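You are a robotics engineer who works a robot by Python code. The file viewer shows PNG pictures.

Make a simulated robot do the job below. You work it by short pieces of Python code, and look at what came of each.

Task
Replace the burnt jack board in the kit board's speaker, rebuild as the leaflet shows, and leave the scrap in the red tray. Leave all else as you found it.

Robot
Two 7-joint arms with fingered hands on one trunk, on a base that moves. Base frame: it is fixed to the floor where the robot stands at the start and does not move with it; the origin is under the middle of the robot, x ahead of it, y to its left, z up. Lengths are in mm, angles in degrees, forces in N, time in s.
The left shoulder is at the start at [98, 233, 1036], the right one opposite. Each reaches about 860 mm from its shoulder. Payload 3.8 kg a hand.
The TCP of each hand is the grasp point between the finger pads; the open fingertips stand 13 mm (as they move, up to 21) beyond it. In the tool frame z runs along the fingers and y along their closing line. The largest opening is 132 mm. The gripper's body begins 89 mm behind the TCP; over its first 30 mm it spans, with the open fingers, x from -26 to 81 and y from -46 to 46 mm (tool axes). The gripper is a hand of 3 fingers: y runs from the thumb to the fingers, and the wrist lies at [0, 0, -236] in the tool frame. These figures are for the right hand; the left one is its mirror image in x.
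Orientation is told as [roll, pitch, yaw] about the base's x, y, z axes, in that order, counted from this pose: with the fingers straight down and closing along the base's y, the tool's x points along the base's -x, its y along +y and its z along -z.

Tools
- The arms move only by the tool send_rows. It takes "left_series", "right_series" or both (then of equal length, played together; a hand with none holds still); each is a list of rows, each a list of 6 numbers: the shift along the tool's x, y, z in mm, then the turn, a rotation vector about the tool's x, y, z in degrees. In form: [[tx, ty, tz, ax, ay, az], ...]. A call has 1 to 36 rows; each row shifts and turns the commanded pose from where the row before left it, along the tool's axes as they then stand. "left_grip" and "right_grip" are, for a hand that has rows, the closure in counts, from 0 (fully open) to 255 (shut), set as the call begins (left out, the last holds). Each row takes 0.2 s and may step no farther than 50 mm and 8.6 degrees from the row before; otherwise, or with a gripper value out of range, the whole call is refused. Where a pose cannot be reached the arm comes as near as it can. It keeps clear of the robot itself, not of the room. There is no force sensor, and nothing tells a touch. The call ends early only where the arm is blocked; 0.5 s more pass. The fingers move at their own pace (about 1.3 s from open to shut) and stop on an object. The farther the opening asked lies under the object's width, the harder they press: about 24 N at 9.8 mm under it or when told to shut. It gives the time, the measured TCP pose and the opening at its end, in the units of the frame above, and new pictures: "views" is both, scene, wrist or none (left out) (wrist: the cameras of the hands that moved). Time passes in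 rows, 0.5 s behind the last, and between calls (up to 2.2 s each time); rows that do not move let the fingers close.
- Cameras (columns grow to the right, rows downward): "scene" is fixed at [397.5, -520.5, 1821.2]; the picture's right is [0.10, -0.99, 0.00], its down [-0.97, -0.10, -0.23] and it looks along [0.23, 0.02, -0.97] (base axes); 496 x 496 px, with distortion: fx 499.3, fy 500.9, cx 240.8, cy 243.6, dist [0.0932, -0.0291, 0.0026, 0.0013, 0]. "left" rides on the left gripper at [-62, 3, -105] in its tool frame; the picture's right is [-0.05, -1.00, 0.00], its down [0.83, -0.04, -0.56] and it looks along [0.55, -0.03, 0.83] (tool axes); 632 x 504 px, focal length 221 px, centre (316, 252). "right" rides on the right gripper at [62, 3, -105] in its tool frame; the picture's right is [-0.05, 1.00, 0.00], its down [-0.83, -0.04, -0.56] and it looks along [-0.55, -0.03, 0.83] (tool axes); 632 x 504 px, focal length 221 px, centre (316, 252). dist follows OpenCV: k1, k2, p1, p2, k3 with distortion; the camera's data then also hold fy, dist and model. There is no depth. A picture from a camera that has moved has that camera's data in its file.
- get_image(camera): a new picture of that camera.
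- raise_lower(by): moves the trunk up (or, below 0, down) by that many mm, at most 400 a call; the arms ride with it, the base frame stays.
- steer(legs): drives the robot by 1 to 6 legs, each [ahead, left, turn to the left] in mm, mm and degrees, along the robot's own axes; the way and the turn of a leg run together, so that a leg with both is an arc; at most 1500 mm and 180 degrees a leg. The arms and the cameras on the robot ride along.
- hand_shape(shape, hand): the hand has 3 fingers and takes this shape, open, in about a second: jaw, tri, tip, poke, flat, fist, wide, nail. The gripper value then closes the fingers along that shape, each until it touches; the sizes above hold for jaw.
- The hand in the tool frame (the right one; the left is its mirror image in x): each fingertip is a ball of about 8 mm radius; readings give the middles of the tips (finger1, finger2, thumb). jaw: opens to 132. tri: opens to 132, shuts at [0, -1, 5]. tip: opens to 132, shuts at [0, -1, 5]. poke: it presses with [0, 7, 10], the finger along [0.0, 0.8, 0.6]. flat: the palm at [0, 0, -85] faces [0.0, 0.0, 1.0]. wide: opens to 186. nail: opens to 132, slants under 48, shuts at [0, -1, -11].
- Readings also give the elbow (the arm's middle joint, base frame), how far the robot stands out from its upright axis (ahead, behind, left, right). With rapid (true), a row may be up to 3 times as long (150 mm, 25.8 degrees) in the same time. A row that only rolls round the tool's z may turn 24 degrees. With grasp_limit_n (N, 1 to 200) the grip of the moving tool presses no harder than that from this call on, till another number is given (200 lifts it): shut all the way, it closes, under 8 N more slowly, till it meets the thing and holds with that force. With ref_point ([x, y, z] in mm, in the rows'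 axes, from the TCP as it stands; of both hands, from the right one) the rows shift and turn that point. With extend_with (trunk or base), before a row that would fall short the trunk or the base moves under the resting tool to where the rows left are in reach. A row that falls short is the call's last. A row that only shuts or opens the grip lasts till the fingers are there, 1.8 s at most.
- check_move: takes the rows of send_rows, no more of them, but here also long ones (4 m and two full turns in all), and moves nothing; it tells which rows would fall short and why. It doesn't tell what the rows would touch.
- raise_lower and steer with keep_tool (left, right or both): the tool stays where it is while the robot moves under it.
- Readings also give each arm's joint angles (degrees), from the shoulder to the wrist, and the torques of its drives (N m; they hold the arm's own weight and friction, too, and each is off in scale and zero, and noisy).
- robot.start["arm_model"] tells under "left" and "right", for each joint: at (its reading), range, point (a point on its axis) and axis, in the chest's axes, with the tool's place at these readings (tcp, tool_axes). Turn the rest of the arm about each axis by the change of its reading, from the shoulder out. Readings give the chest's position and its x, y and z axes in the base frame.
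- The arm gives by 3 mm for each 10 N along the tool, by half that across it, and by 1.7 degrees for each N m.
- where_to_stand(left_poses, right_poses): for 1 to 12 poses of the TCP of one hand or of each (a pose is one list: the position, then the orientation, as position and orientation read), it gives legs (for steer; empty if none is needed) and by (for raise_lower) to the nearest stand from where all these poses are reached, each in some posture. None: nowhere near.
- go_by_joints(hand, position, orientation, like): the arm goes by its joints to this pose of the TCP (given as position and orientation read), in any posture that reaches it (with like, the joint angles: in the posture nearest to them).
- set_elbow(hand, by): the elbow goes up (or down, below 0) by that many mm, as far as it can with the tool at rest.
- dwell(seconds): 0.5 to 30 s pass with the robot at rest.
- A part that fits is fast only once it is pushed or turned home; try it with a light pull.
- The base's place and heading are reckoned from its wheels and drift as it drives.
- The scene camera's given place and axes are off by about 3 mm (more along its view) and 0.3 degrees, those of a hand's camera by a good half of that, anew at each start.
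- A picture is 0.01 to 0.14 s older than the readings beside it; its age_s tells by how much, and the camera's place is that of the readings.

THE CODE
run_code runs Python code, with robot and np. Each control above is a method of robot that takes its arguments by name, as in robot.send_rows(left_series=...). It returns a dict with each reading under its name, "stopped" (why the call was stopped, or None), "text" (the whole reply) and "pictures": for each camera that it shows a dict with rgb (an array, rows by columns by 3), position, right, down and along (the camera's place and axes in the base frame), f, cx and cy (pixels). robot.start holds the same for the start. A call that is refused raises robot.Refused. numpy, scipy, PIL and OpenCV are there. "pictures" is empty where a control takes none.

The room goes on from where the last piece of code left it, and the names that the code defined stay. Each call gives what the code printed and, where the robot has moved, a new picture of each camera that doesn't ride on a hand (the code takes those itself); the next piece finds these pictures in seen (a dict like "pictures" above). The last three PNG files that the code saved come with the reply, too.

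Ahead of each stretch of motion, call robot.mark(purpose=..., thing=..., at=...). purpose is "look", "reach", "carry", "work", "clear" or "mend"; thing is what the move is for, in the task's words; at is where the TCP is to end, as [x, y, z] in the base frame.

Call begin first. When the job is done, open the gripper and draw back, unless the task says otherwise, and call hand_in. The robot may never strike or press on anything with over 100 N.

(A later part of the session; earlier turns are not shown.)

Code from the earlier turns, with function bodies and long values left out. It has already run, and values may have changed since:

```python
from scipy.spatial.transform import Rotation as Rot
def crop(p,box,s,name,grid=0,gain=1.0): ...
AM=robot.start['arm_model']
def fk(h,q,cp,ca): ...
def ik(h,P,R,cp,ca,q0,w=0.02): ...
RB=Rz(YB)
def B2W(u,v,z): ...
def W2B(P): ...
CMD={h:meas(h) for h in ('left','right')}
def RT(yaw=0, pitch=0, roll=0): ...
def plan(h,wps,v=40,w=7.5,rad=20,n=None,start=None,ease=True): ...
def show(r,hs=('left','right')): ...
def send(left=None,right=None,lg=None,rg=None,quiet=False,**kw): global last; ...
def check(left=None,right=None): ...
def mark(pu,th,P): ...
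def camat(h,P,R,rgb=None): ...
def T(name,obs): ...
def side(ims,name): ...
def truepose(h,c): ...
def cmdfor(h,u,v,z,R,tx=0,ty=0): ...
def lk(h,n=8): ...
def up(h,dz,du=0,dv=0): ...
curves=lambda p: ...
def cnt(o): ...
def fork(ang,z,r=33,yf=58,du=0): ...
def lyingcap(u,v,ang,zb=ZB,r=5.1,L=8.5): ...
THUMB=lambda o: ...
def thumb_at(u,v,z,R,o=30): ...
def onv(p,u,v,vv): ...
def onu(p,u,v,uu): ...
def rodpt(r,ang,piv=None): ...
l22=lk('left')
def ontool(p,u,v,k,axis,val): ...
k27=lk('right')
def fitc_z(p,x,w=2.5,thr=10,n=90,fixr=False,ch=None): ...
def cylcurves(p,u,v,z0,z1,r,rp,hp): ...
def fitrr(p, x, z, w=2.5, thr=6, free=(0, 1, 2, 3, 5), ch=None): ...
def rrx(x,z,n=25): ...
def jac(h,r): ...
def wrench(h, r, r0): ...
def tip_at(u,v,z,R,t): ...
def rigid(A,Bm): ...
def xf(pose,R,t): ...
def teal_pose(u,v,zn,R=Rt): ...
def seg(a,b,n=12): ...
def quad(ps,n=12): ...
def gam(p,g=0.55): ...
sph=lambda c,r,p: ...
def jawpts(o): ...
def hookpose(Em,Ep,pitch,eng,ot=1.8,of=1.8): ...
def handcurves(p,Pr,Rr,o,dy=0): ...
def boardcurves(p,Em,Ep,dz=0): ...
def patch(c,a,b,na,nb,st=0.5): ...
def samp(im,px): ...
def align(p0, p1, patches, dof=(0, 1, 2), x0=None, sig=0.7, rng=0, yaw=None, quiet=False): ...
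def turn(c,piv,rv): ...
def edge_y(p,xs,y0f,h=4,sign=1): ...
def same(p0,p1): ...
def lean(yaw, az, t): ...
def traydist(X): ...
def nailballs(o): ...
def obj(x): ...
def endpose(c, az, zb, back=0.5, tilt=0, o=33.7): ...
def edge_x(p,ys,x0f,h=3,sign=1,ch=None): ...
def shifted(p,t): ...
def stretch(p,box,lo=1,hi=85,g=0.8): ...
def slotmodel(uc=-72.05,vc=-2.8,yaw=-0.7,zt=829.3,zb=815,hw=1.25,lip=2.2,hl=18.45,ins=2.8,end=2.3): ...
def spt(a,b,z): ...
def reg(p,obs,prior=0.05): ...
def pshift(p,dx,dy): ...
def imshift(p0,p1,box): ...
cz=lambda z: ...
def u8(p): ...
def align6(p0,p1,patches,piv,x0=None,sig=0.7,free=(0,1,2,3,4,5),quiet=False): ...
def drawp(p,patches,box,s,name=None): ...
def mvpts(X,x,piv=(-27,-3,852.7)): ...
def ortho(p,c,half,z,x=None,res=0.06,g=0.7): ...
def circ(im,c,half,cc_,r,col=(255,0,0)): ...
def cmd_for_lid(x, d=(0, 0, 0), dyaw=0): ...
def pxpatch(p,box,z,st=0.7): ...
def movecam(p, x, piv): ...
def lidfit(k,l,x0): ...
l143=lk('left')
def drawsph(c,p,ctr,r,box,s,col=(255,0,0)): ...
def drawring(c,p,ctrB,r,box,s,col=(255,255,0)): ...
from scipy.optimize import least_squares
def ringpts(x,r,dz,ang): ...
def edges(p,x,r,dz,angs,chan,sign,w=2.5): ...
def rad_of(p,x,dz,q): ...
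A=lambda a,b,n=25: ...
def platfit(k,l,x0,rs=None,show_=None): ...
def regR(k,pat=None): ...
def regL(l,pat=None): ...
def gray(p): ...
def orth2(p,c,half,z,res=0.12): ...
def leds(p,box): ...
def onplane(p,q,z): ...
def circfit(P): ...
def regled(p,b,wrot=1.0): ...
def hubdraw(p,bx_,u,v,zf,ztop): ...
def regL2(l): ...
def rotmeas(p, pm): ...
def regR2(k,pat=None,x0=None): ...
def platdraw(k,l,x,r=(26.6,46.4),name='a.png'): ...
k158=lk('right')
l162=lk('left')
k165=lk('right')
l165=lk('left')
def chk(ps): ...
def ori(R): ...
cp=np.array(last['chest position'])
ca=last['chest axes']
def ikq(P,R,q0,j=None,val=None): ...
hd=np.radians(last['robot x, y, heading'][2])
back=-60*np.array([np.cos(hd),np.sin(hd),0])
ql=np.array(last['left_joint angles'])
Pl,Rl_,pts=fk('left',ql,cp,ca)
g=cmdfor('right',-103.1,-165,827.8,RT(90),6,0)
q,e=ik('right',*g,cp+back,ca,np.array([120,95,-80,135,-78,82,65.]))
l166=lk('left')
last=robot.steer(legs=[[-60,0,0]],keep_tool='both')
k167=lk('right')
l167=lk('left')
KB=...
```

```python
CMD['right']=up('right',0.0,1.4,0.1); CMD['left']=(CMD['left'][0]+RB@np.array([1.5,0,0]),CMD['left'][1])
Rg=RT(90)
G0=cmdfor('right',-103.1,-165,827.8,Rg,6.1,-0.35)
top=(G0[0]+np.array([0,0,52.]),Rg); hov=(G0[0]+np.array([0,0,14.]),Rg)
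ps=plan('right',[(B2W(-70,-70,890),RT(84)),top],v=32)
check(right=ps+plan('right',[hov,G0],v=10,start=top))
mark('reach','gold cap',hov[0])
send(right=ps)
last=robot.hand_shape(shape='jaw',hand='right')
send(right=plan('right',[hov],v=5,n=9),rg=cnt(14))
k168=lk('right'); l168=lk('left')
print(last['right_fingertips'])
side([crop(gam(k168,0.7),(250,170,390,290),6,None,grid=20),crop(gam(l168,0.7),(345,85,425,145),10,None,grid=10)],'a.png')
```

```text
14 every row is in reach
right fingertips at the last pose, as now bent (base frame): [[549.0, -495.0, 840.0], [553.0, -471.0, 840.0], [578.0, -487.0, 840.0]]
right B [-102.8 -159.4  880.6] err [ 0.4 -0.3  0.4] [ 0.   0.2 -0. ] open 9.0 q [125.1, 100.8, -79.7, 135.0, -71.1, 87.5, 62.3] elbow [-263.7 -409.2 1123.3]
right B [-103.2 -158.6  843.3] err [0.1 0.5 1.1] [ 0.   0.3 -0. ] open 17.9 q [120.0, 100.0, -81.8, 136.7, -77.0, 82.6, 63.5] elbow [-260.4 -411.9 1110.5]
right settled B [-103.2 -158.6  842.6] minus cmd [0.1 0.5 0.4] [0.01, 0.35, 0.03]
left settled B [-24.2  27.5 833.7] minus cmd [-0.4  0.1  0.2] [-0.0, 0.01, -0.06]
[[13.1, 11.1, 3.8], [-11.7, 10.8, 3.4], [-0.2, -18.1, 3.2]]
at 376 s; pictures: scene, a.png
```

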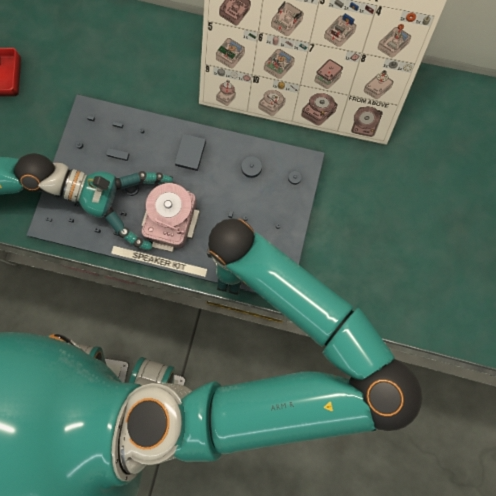

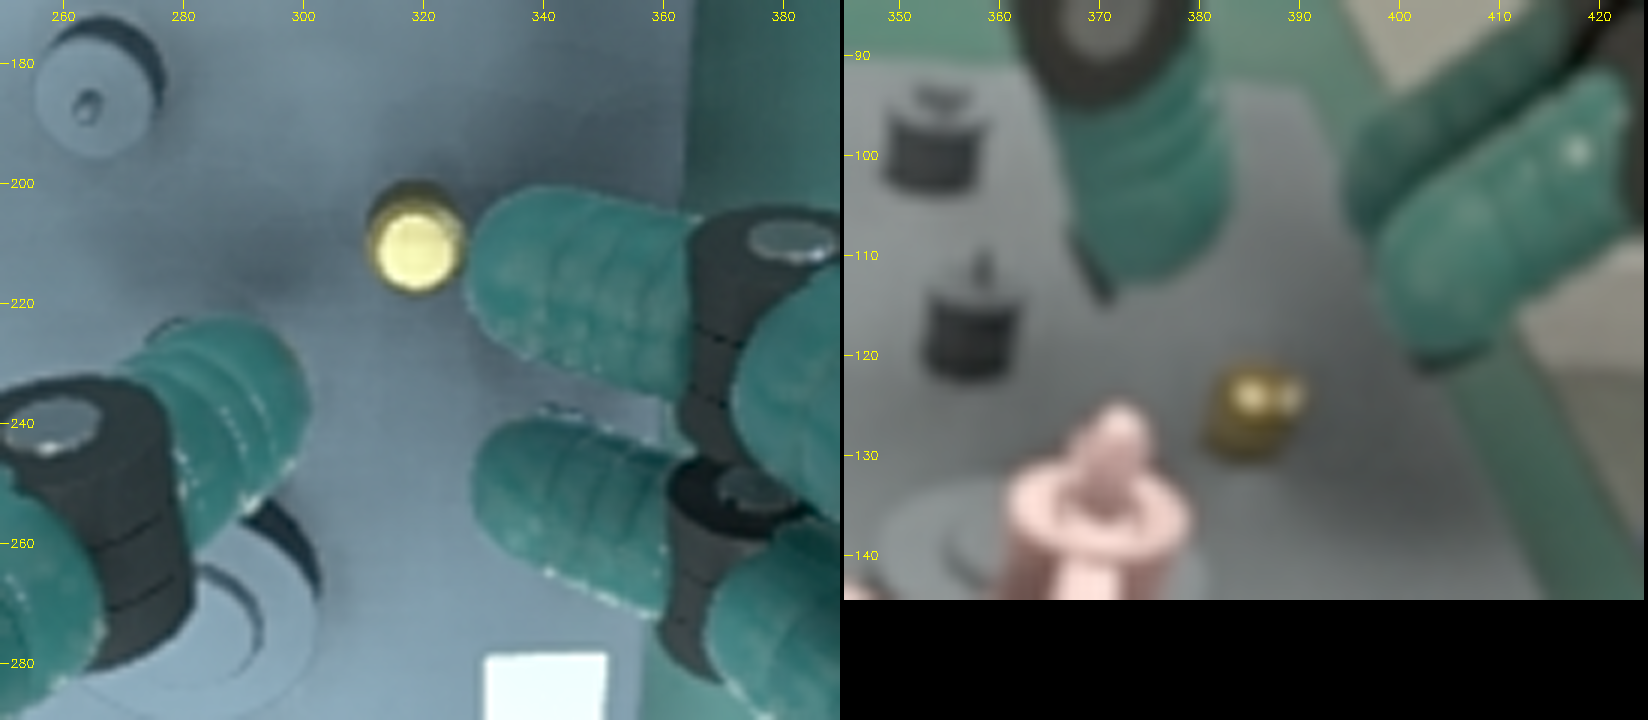

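```python
def tool_of(p,PB):
    P,R=truepose('right',p['cmd']); return R.T@(B2W(*PB)-P)
def capdraw(p,cB,bx_,s,h=8.4,r=5.1,c=None,rt=4.1,ax=(0,0,1)):
    c=crop(gam(p,0.7),bx_,s,None,grid=10) if c is None else c
    ax=np.array(ax,float); cB=np.array(cB,float)
    drawring(c,p,cB,rt,bx_,s,(255,0,0)); drawring(c,p,cB-ax*1.0,r,bx_,s,(255,0,0)); drawring(c,p,cB-ax*h,r,bx_,s,(0,0,255)); return c
g=onplane(k168,np.array([318.7,211.3]),821.5)[0]; print(g,tool_of(k168,g))
bx=(270,190,370,270)
c=capdraw(k168,g,bx,11)
P,R=truepose('right',CMD['right'])
for t,r in (([12.3,14.2,4.5],8),([-12,14.2,4.5],8),([0,-18.1,3.5],8.6)): drawsph(c,k168,P+R@np.array(t),r,bx,11,(255,255,0))
l168c=regL2(l168)
c2=capdraw(l168c,g,(360,95,420,140),12)
for t,r in (([12.3,14.2,4.5],8),([-12,14.2,4.5],8),([0,-18.1,3.5],8.6)): drawsph(c2,l168c,P+R@np.array(t),r,(360,95),12,(255,255,0))
side([c,c2],'a.png')
```

```text
[-103.5 -166.4  821.5] [ 7.5  0.1 20.3]
pose [-1.65, 0.51, 0.05, -0.16, -0.08, 0.01] ncc [0.61, 0.96, 0.52, 0.98, 0.99, 0.99, 0.98, 0.99, 0.98, 0.77, 0.96, 0.94]
at 376 s; pictures: a.png
```

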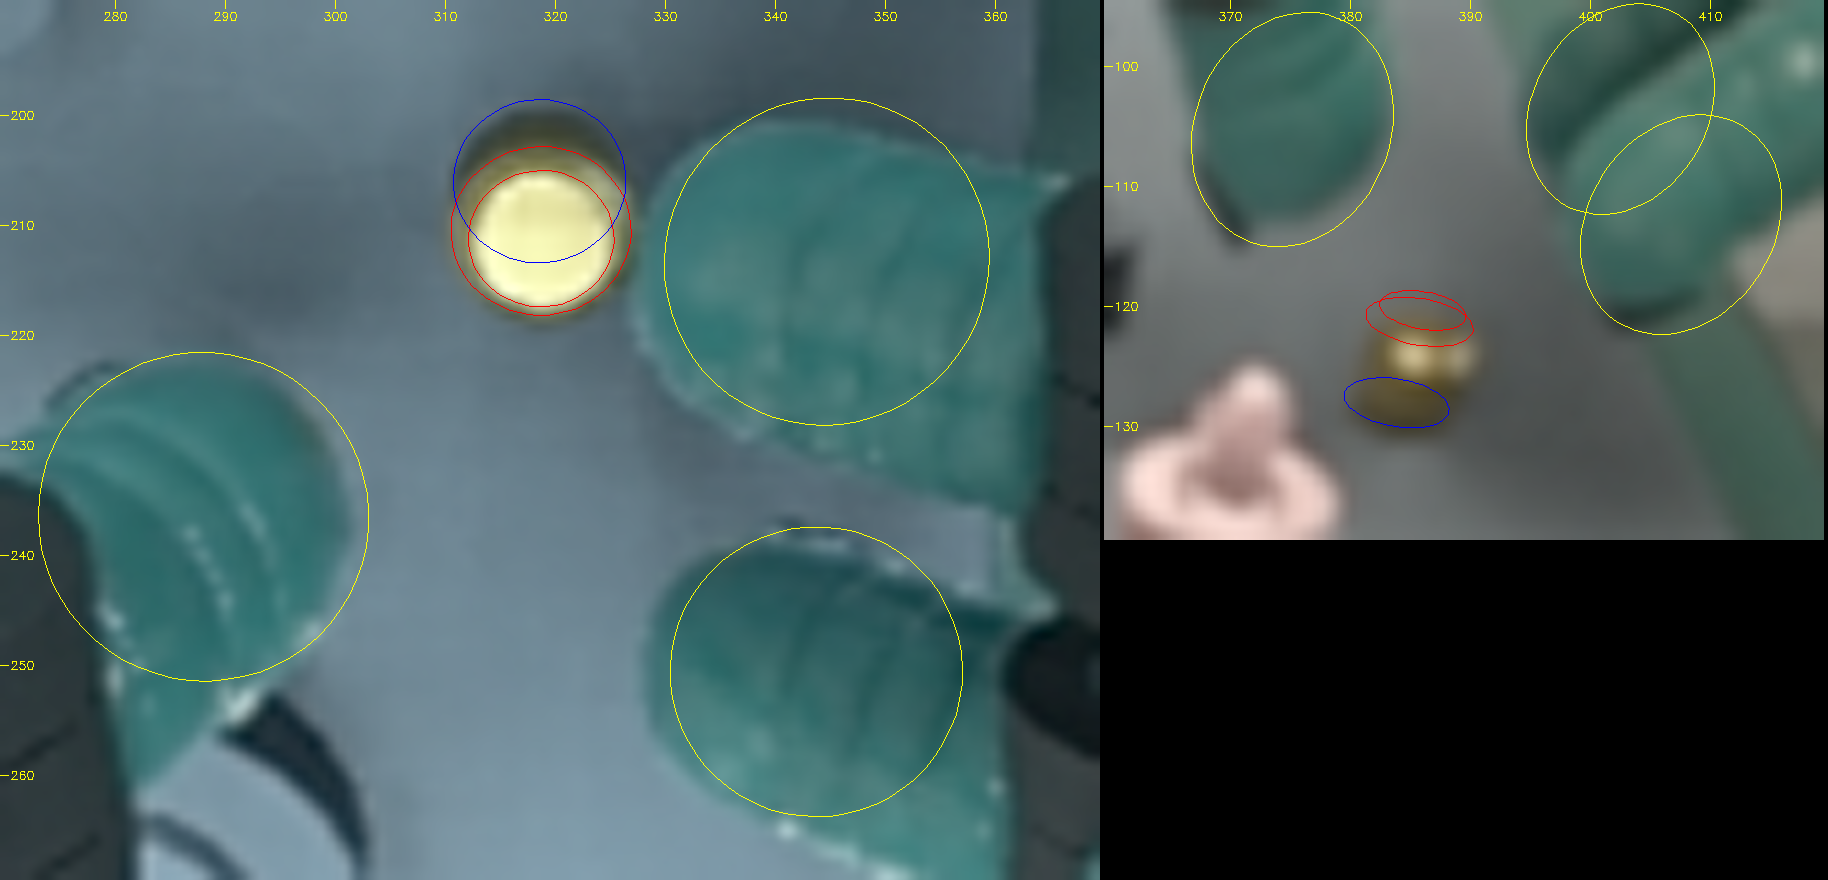

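```python
r168=last
p1=up('right',-5,-0.45,-1.4); tg=up('right',-15.3,-0.45,-1.4)
print(W2B(tg[0]))
mark('reach','gold cap',tg[0])
send(right=[p1]+plan('right',[tg],v=3,start=p1))
k169=lk('right'); l169=lk('left')
print(last['right_fingertips'],wrench('right',last,r168))
GB=[pxpatch(k168,(252,168,282,198),820,0.5),pxpatch(k168,(308,197,326,221),820.5,0.4),pxpatch(k168,(326,275,355,300),813,0.5),pxpatch(k168,(358,170,370,200),812.7,0.5)]
x=align6(k168,k169,GB,(-103,-165,820),free=(0,1,2))
bx=(270,190,370,270)
c=crop(gam(k169,0.7),bx,11,None,grid=10)
side([c,crop(gam(l169,0.7),(360,100,420,145),12,None,grid=10)],'a.png')
```

```text
[-103.7 -160.5  826.9]
right B [-103.7 -160.4  827.4] err [-0.   0.1  0.5] [ 0.   0.2 -0. ] open 13.3 q [117.8, 99.9, -82.7, 137.2, -79.4, 80.7, 63.6] elbow [-259.6 -408.2 1105.2]
right settled B [-103.9 -160.4  829.4] minus cmd [-0.2  0.1  2.5] [0.02, 0.31, 0.06]
left settled B [-24.2  27.5 833.6] minus cmd [-0.4  0.1  0.1] [-0.0, 0.01, -0.06]
[[11.7, 14.0, 5.1], [-12.9, 13.8, 5.3], [-0.2, -16.1, 4.4]] [  -0.6    0.3   -1.6  -32.7 -200.    -9.4]
pose [-0.46, -0.11, -0.19, 0.0, 0.0, 0.0] ncc [0.98, 0.96, 1.0, 0.85]
at 378 s; pictures: scene, a.png
```

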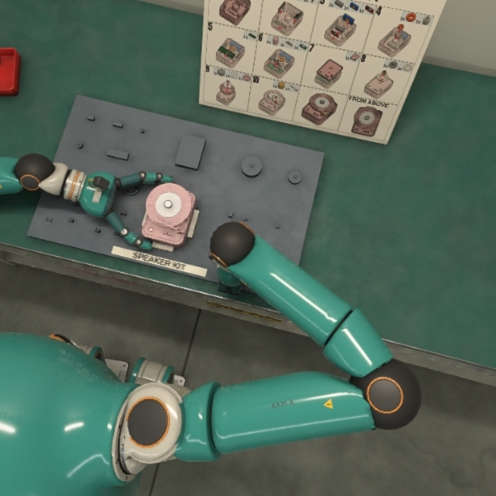

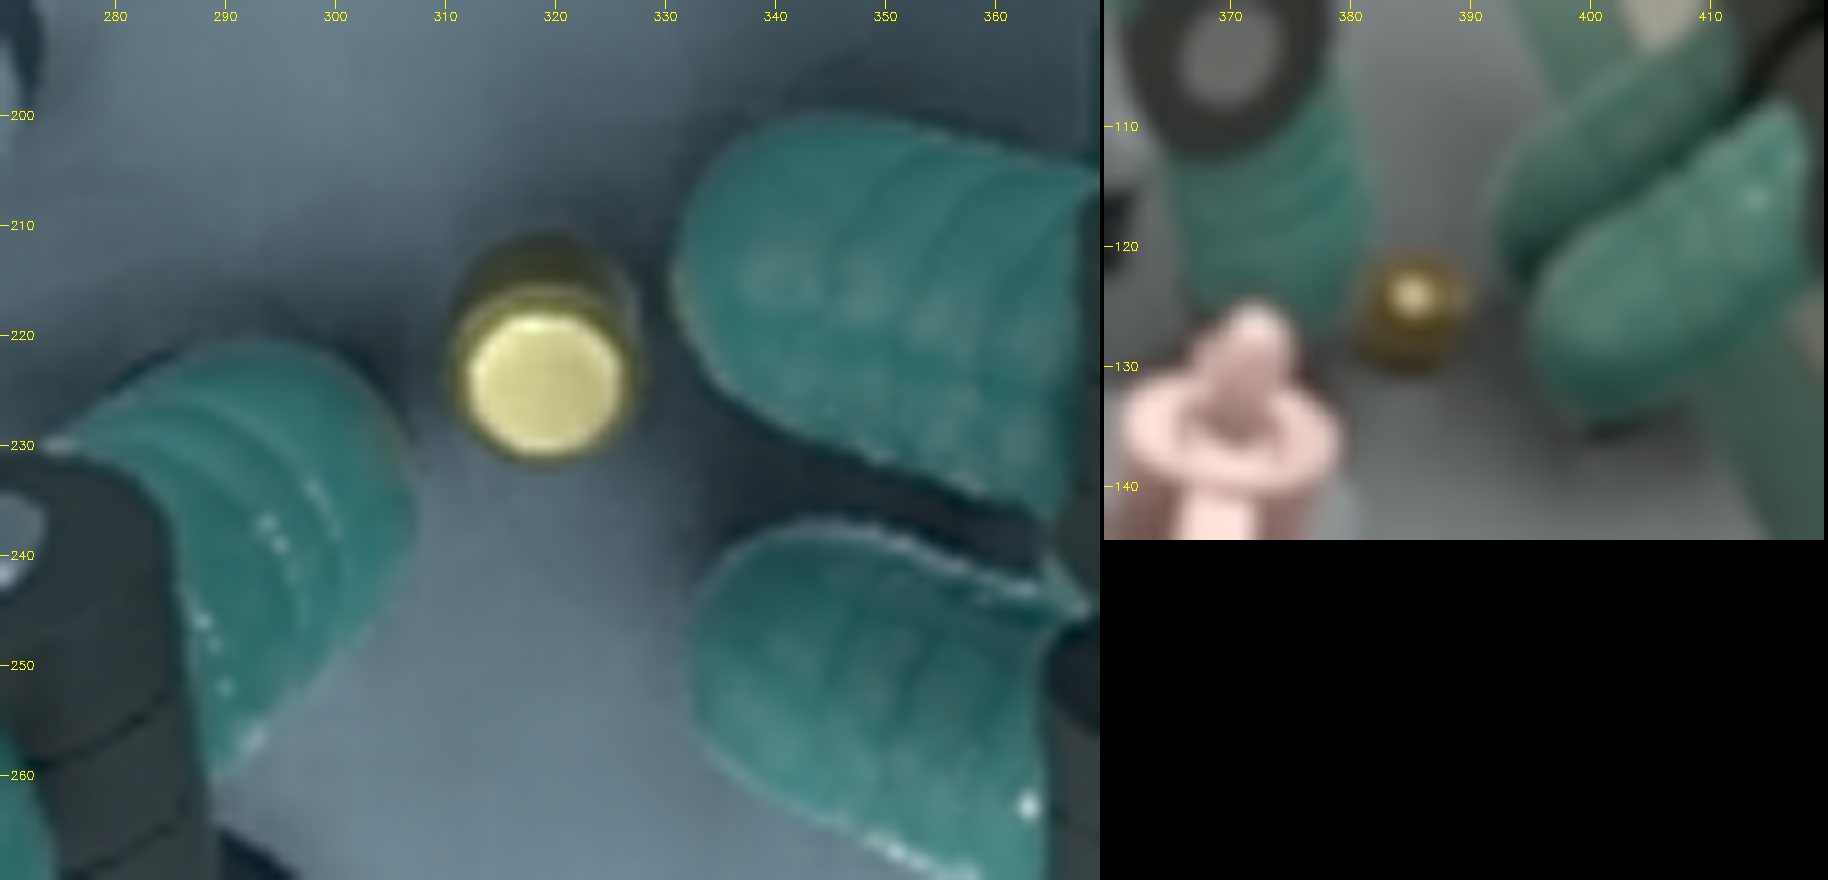

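```python
k169c=movecam(k169,x,(-103,-165,820))
def tool_px(px,zt):
    p=camat('right',np.zeros(3),np.eye(3),k169['rgb']); d=np.array(p['along'])+(px[0]-p['cx'])/p['f']*np.array(p['right'])+(px[1]-p['cy'])/p['f']*np.array(p['down'])
    return p['position']+d*(zt-p['position'][2])/d[2]
for z in (4.5,5.5,6.5,7.5): print(z,np.round(tool_px((319,224.5),z),2))
print('finger',np.round(tool_px((344.8,213.7),4.8),2),'thumb',np.round(tool_px((292.6,235.3),3.9),2),'f2',np.round(tool_px((344.8,250),4.8),2))
# cap height from the two views
r=T('cap top',[(k168,318.7,211.3),(k169c,319.0,224.5),(l168c,385.8,122.0)])
for nm in ('k27','k28','k26'):
    pass
side([crop(gam(k27,0.7),(535,135,585,185),16,None,grid=10),crop(gam(k169,0.7),(295,200,345,250),16,None,grid=10)],'a.png')
```

```text
4.5 [ 6.3 -0.   4.5]
5.5 [ 5.8 -0.   5.5]
6.5 [ 5.3 -0.   6.5]
7.5 [ 4.8 -0.   7.5]
finger [12.  14.4  4.8] thumb [  0.5 -15.5   3.9] f2 [-11.8  14.9   4.8]
cap top [-103.5 -165.6  820.1] [0.1, 0.1, 0.0]
at 378 s; pictures: a.png
```

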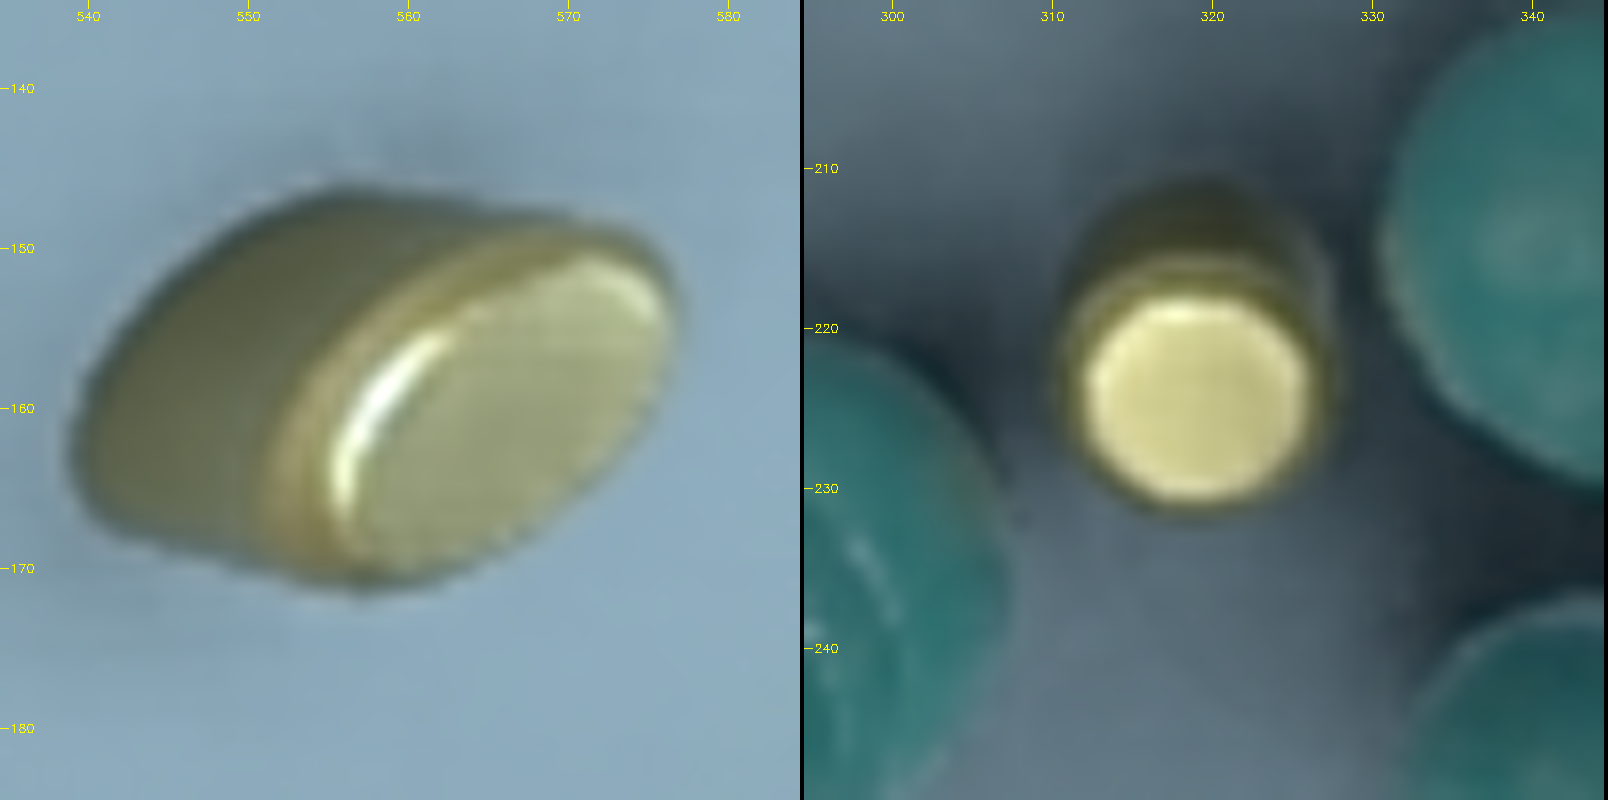

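```python
tg=up('right',-1.2,0.2,0.7)
mark('reach','gold cap',tg[0])
send(right=[tg,tg])
k170=lk('right')
x=align6(k168,k170,GB,(-103,-165,820),free=(0,1,2))
print(last['right_fingertips'],wrench('right',last,r168))
send(right=[tg],rg=255,grasp_limit_n=3)
k171=lk('right'); l171=lk('left')
print(last['right_fingertips'],wrench('right',last,r168))
bx=(280,190,360,270)
side([crop(gam(k170,0.7),bx,8,None,grid=10),crop(gam(k171,0.7),bx,8,None,grid=10),crop(gam(l171,0.7),(360,100,420,145),10,None,grid=10)],'a.png')
```

```text
right B [-102.4 -159.8  825.9] err [ 1.1 -0.   0.2] [ 0.   0.2 -0. ] open 13.2 q [117.7, 99.7, -82.8, 137.3, -79.6, 80.5, 63.9] elbow [-254.9 -410.1 1108.5]
right settled B [-103.2 -159.4  827.3] minus cmd [0.3 0.4 1.6] [-0.02, 0.2, -0.01]
pose [-0.03, -0.41, -0.24, 0.0, 0.0, 0.0] ncc [0.98, 0.96, 1.0, 0.84]
[[11.7, 14.0, 5.1], [-12.9, 13.8, 5.3], [-0.2, -16.1, 4.4]] [  -0.5   -2.9   -2.5  613.  -207.1   -2.3]
right B [-103.1 -160.6  827.6] err [ 0.4 -0.8  1.9] [-0.1  0.1  0. ] open 0.0 q [117.7, 99.7, -82.7, 137.3, -79.7, 80.5, 63.9] elbow [-258.9 -408.  1108.6]
right settled B [-101.8 -157.6  828.7] minus cmd [1.7 2.2 3. ] [-0.01, -0.02, -0.05]
left settled B [-24.3  27.5 833.6] minus cmd [-0.5  0.   0.1] [-0.01, 0.02, -0.06]
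[[11.6, 9.7, 5.7], [-12.2, 6.0, 4.0], [-0.1, -9.1, 4.6]] [  0.1   0.6  -2.5 -94.3 196.7  10. ]
at 379 s; pictures: scene, a.png
```

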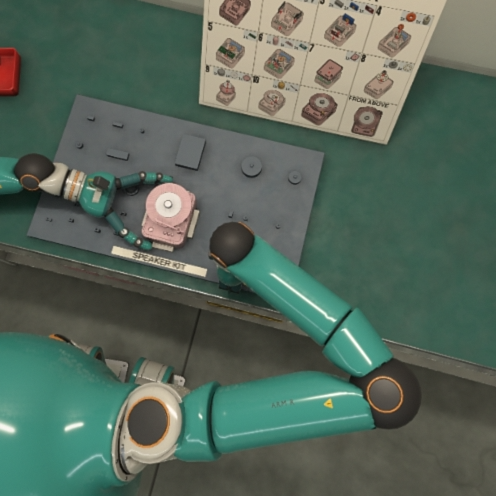

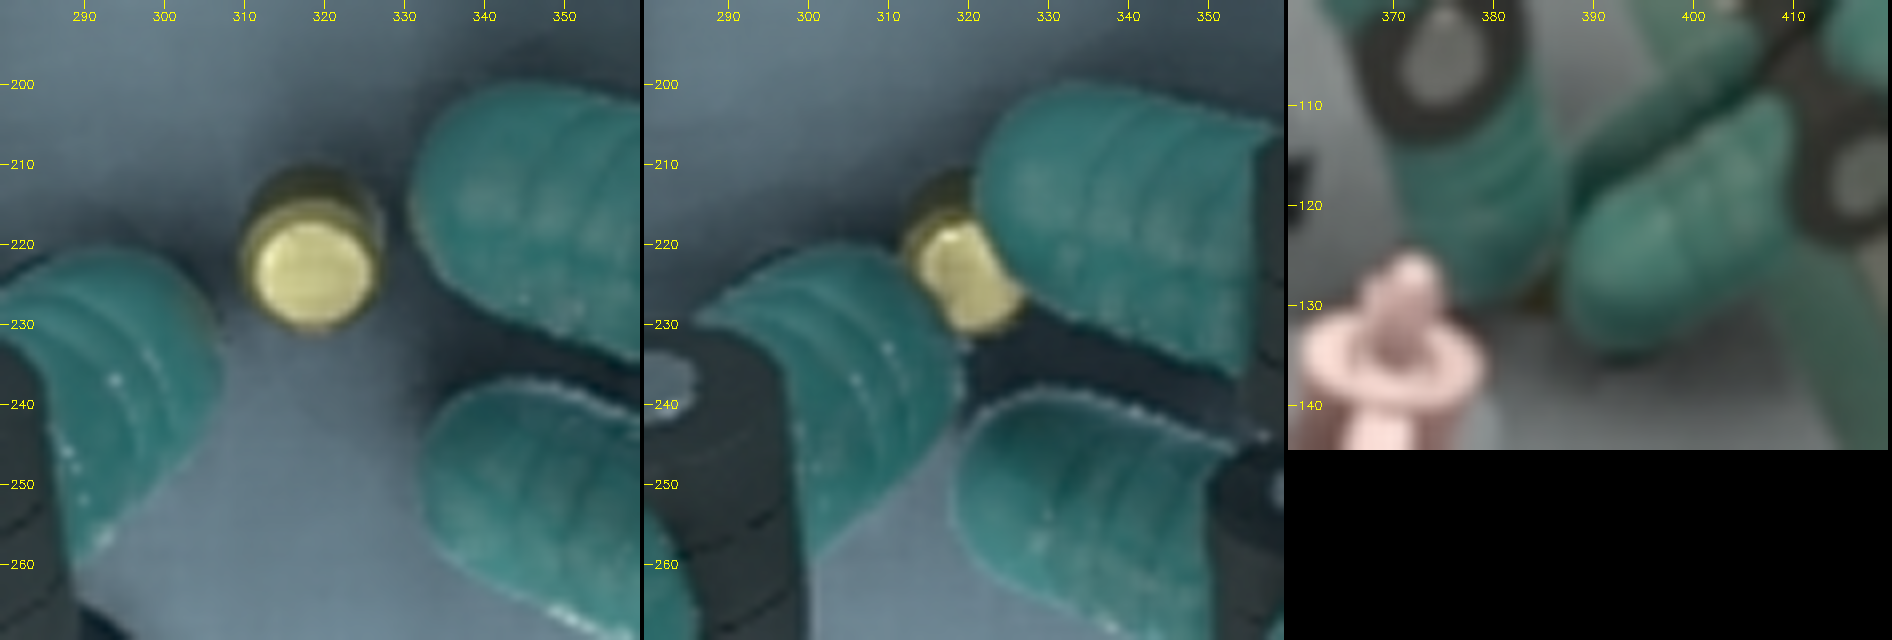

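```python
tg=up('right',8)
mark('carry','gold cap',tg[0])
send(right=plan('right',[tg],v=3))
k172=lk('right'); l172=lk('left')
print(last['right_fingertips'])
side([crop(gam(k171,0.7),bx,8,None,grid=10),crop(gam(k172,0.7),bx,8,None,grid=10),crop(gam(l172,0.7),(360,95,420,140),10,None,grid=10)],'a.png')
```

```text
right B [-104.  -159.3  834. ] err [-0.5  0.5  0.3] [-0.   0.2  0. ] open 0.0 q [118.4, 100.0, -81.9, 137.2, -78.5, 81.5, 63.6] elbow [-258.1 -409.2 1108.6]
right settled B [-103.5 -160.4  834.5] minus cmd [ 0.  -0.6  0.8] [0.02, 0.03, 0.07]
left settled B [-24.2  27.5 833.7] minus cmd [-0.4  0.1  0.2] [-0.01, 0.01, -0.06]
[[11.7, 5.5, 5.3], [-12.2, 6.0, 4.0], [0.3, -4.8, 2.9]]
at 380 s; pictures: scene, a.png
```

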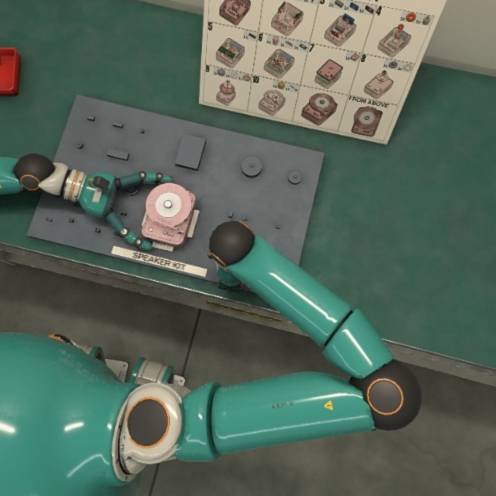

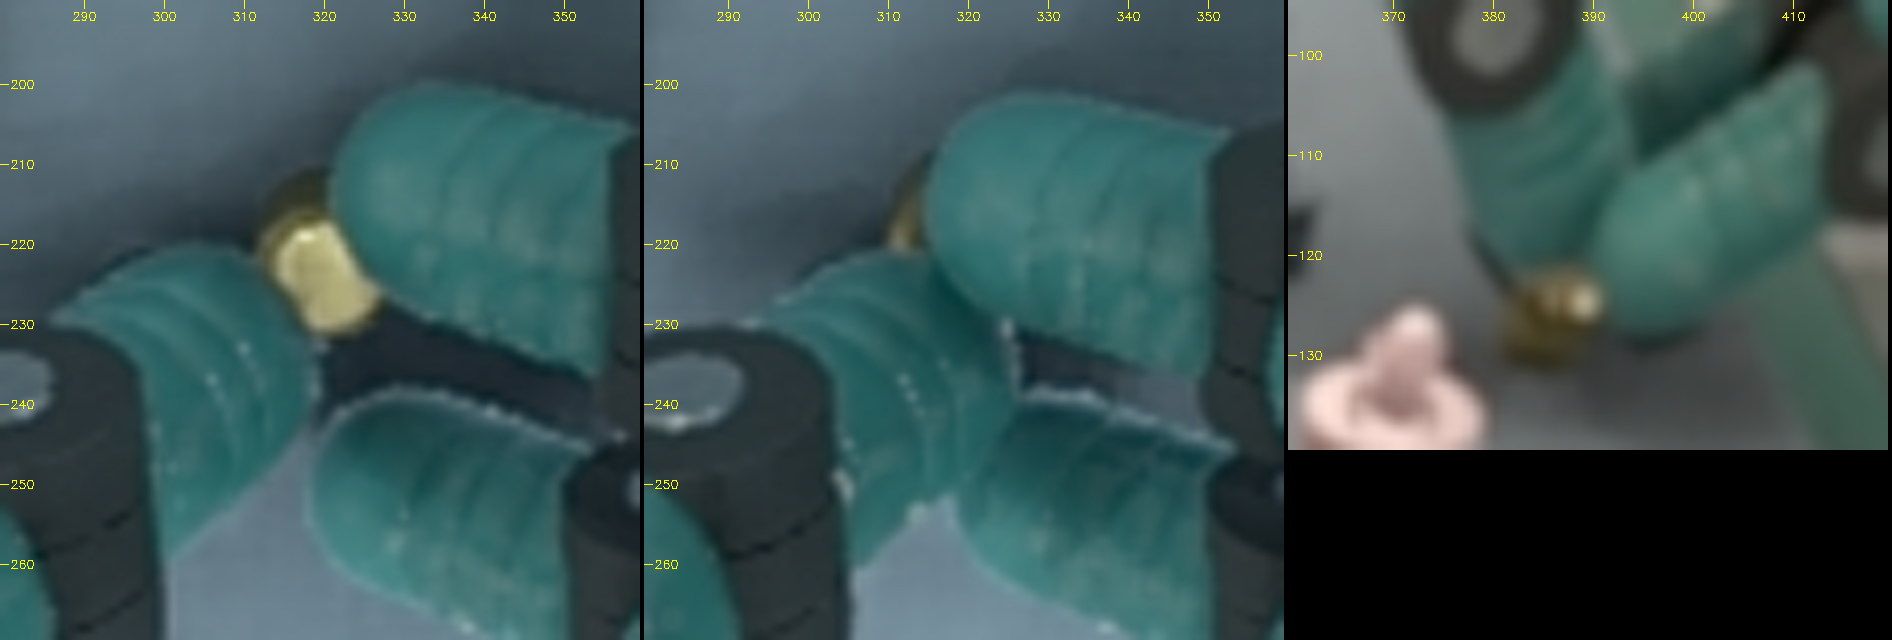

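```python
l165c=regL2(l165); l162c=regL2(l162); l22c=regL2(l22)
side([crop(gam(l165,0.6),(325,75,425,140),9,None,grid=10),crop(gam(l22,0.6),(315,75,425,140),9,None,grid=10)],'a.png')
side([crop(gam(l162,0.6),(335,105,415,165),11,None,grid=10),crop(gam(l143,0.6),(255,95,335,170),9,None,grid=10)],'b.png')
side([crop(gam(k165,0.6),(280,205,360,290),10,None,grid=10),crop(gam(k158,0.6),(265,205,365,290),10,None,grid=10)],'c.png')
```

```text
pose [-0.42, -0.02, -0.21, -0.22, -0.03, -0.04] ncc [0.64, 0.9, 0.43, 0.69, 0.98, 0.99, 0.98, 0.99, 1.0, 0.93, 0.94, 0.21]
pose [-0.29, 0.04, -0.12, -0.3, -0.04, 0.05] ncc [0.65, 0.87, 0.43, 0.68, 0.97, 0.99, 0.98, 0.99, 1.0, -0.12, 0.91, 0.23]
pose [-0.68, -0.92, -1.43, -0.33, -0.13, -0.04] ncc [0.64, 0.85, 0.47, 0.48, 0.98, 0.99, 0.97, 0.98, 1.0, 0.84, 0.94, 0.14]
at 380 s; pictures: a.png, b.png, c.png
```

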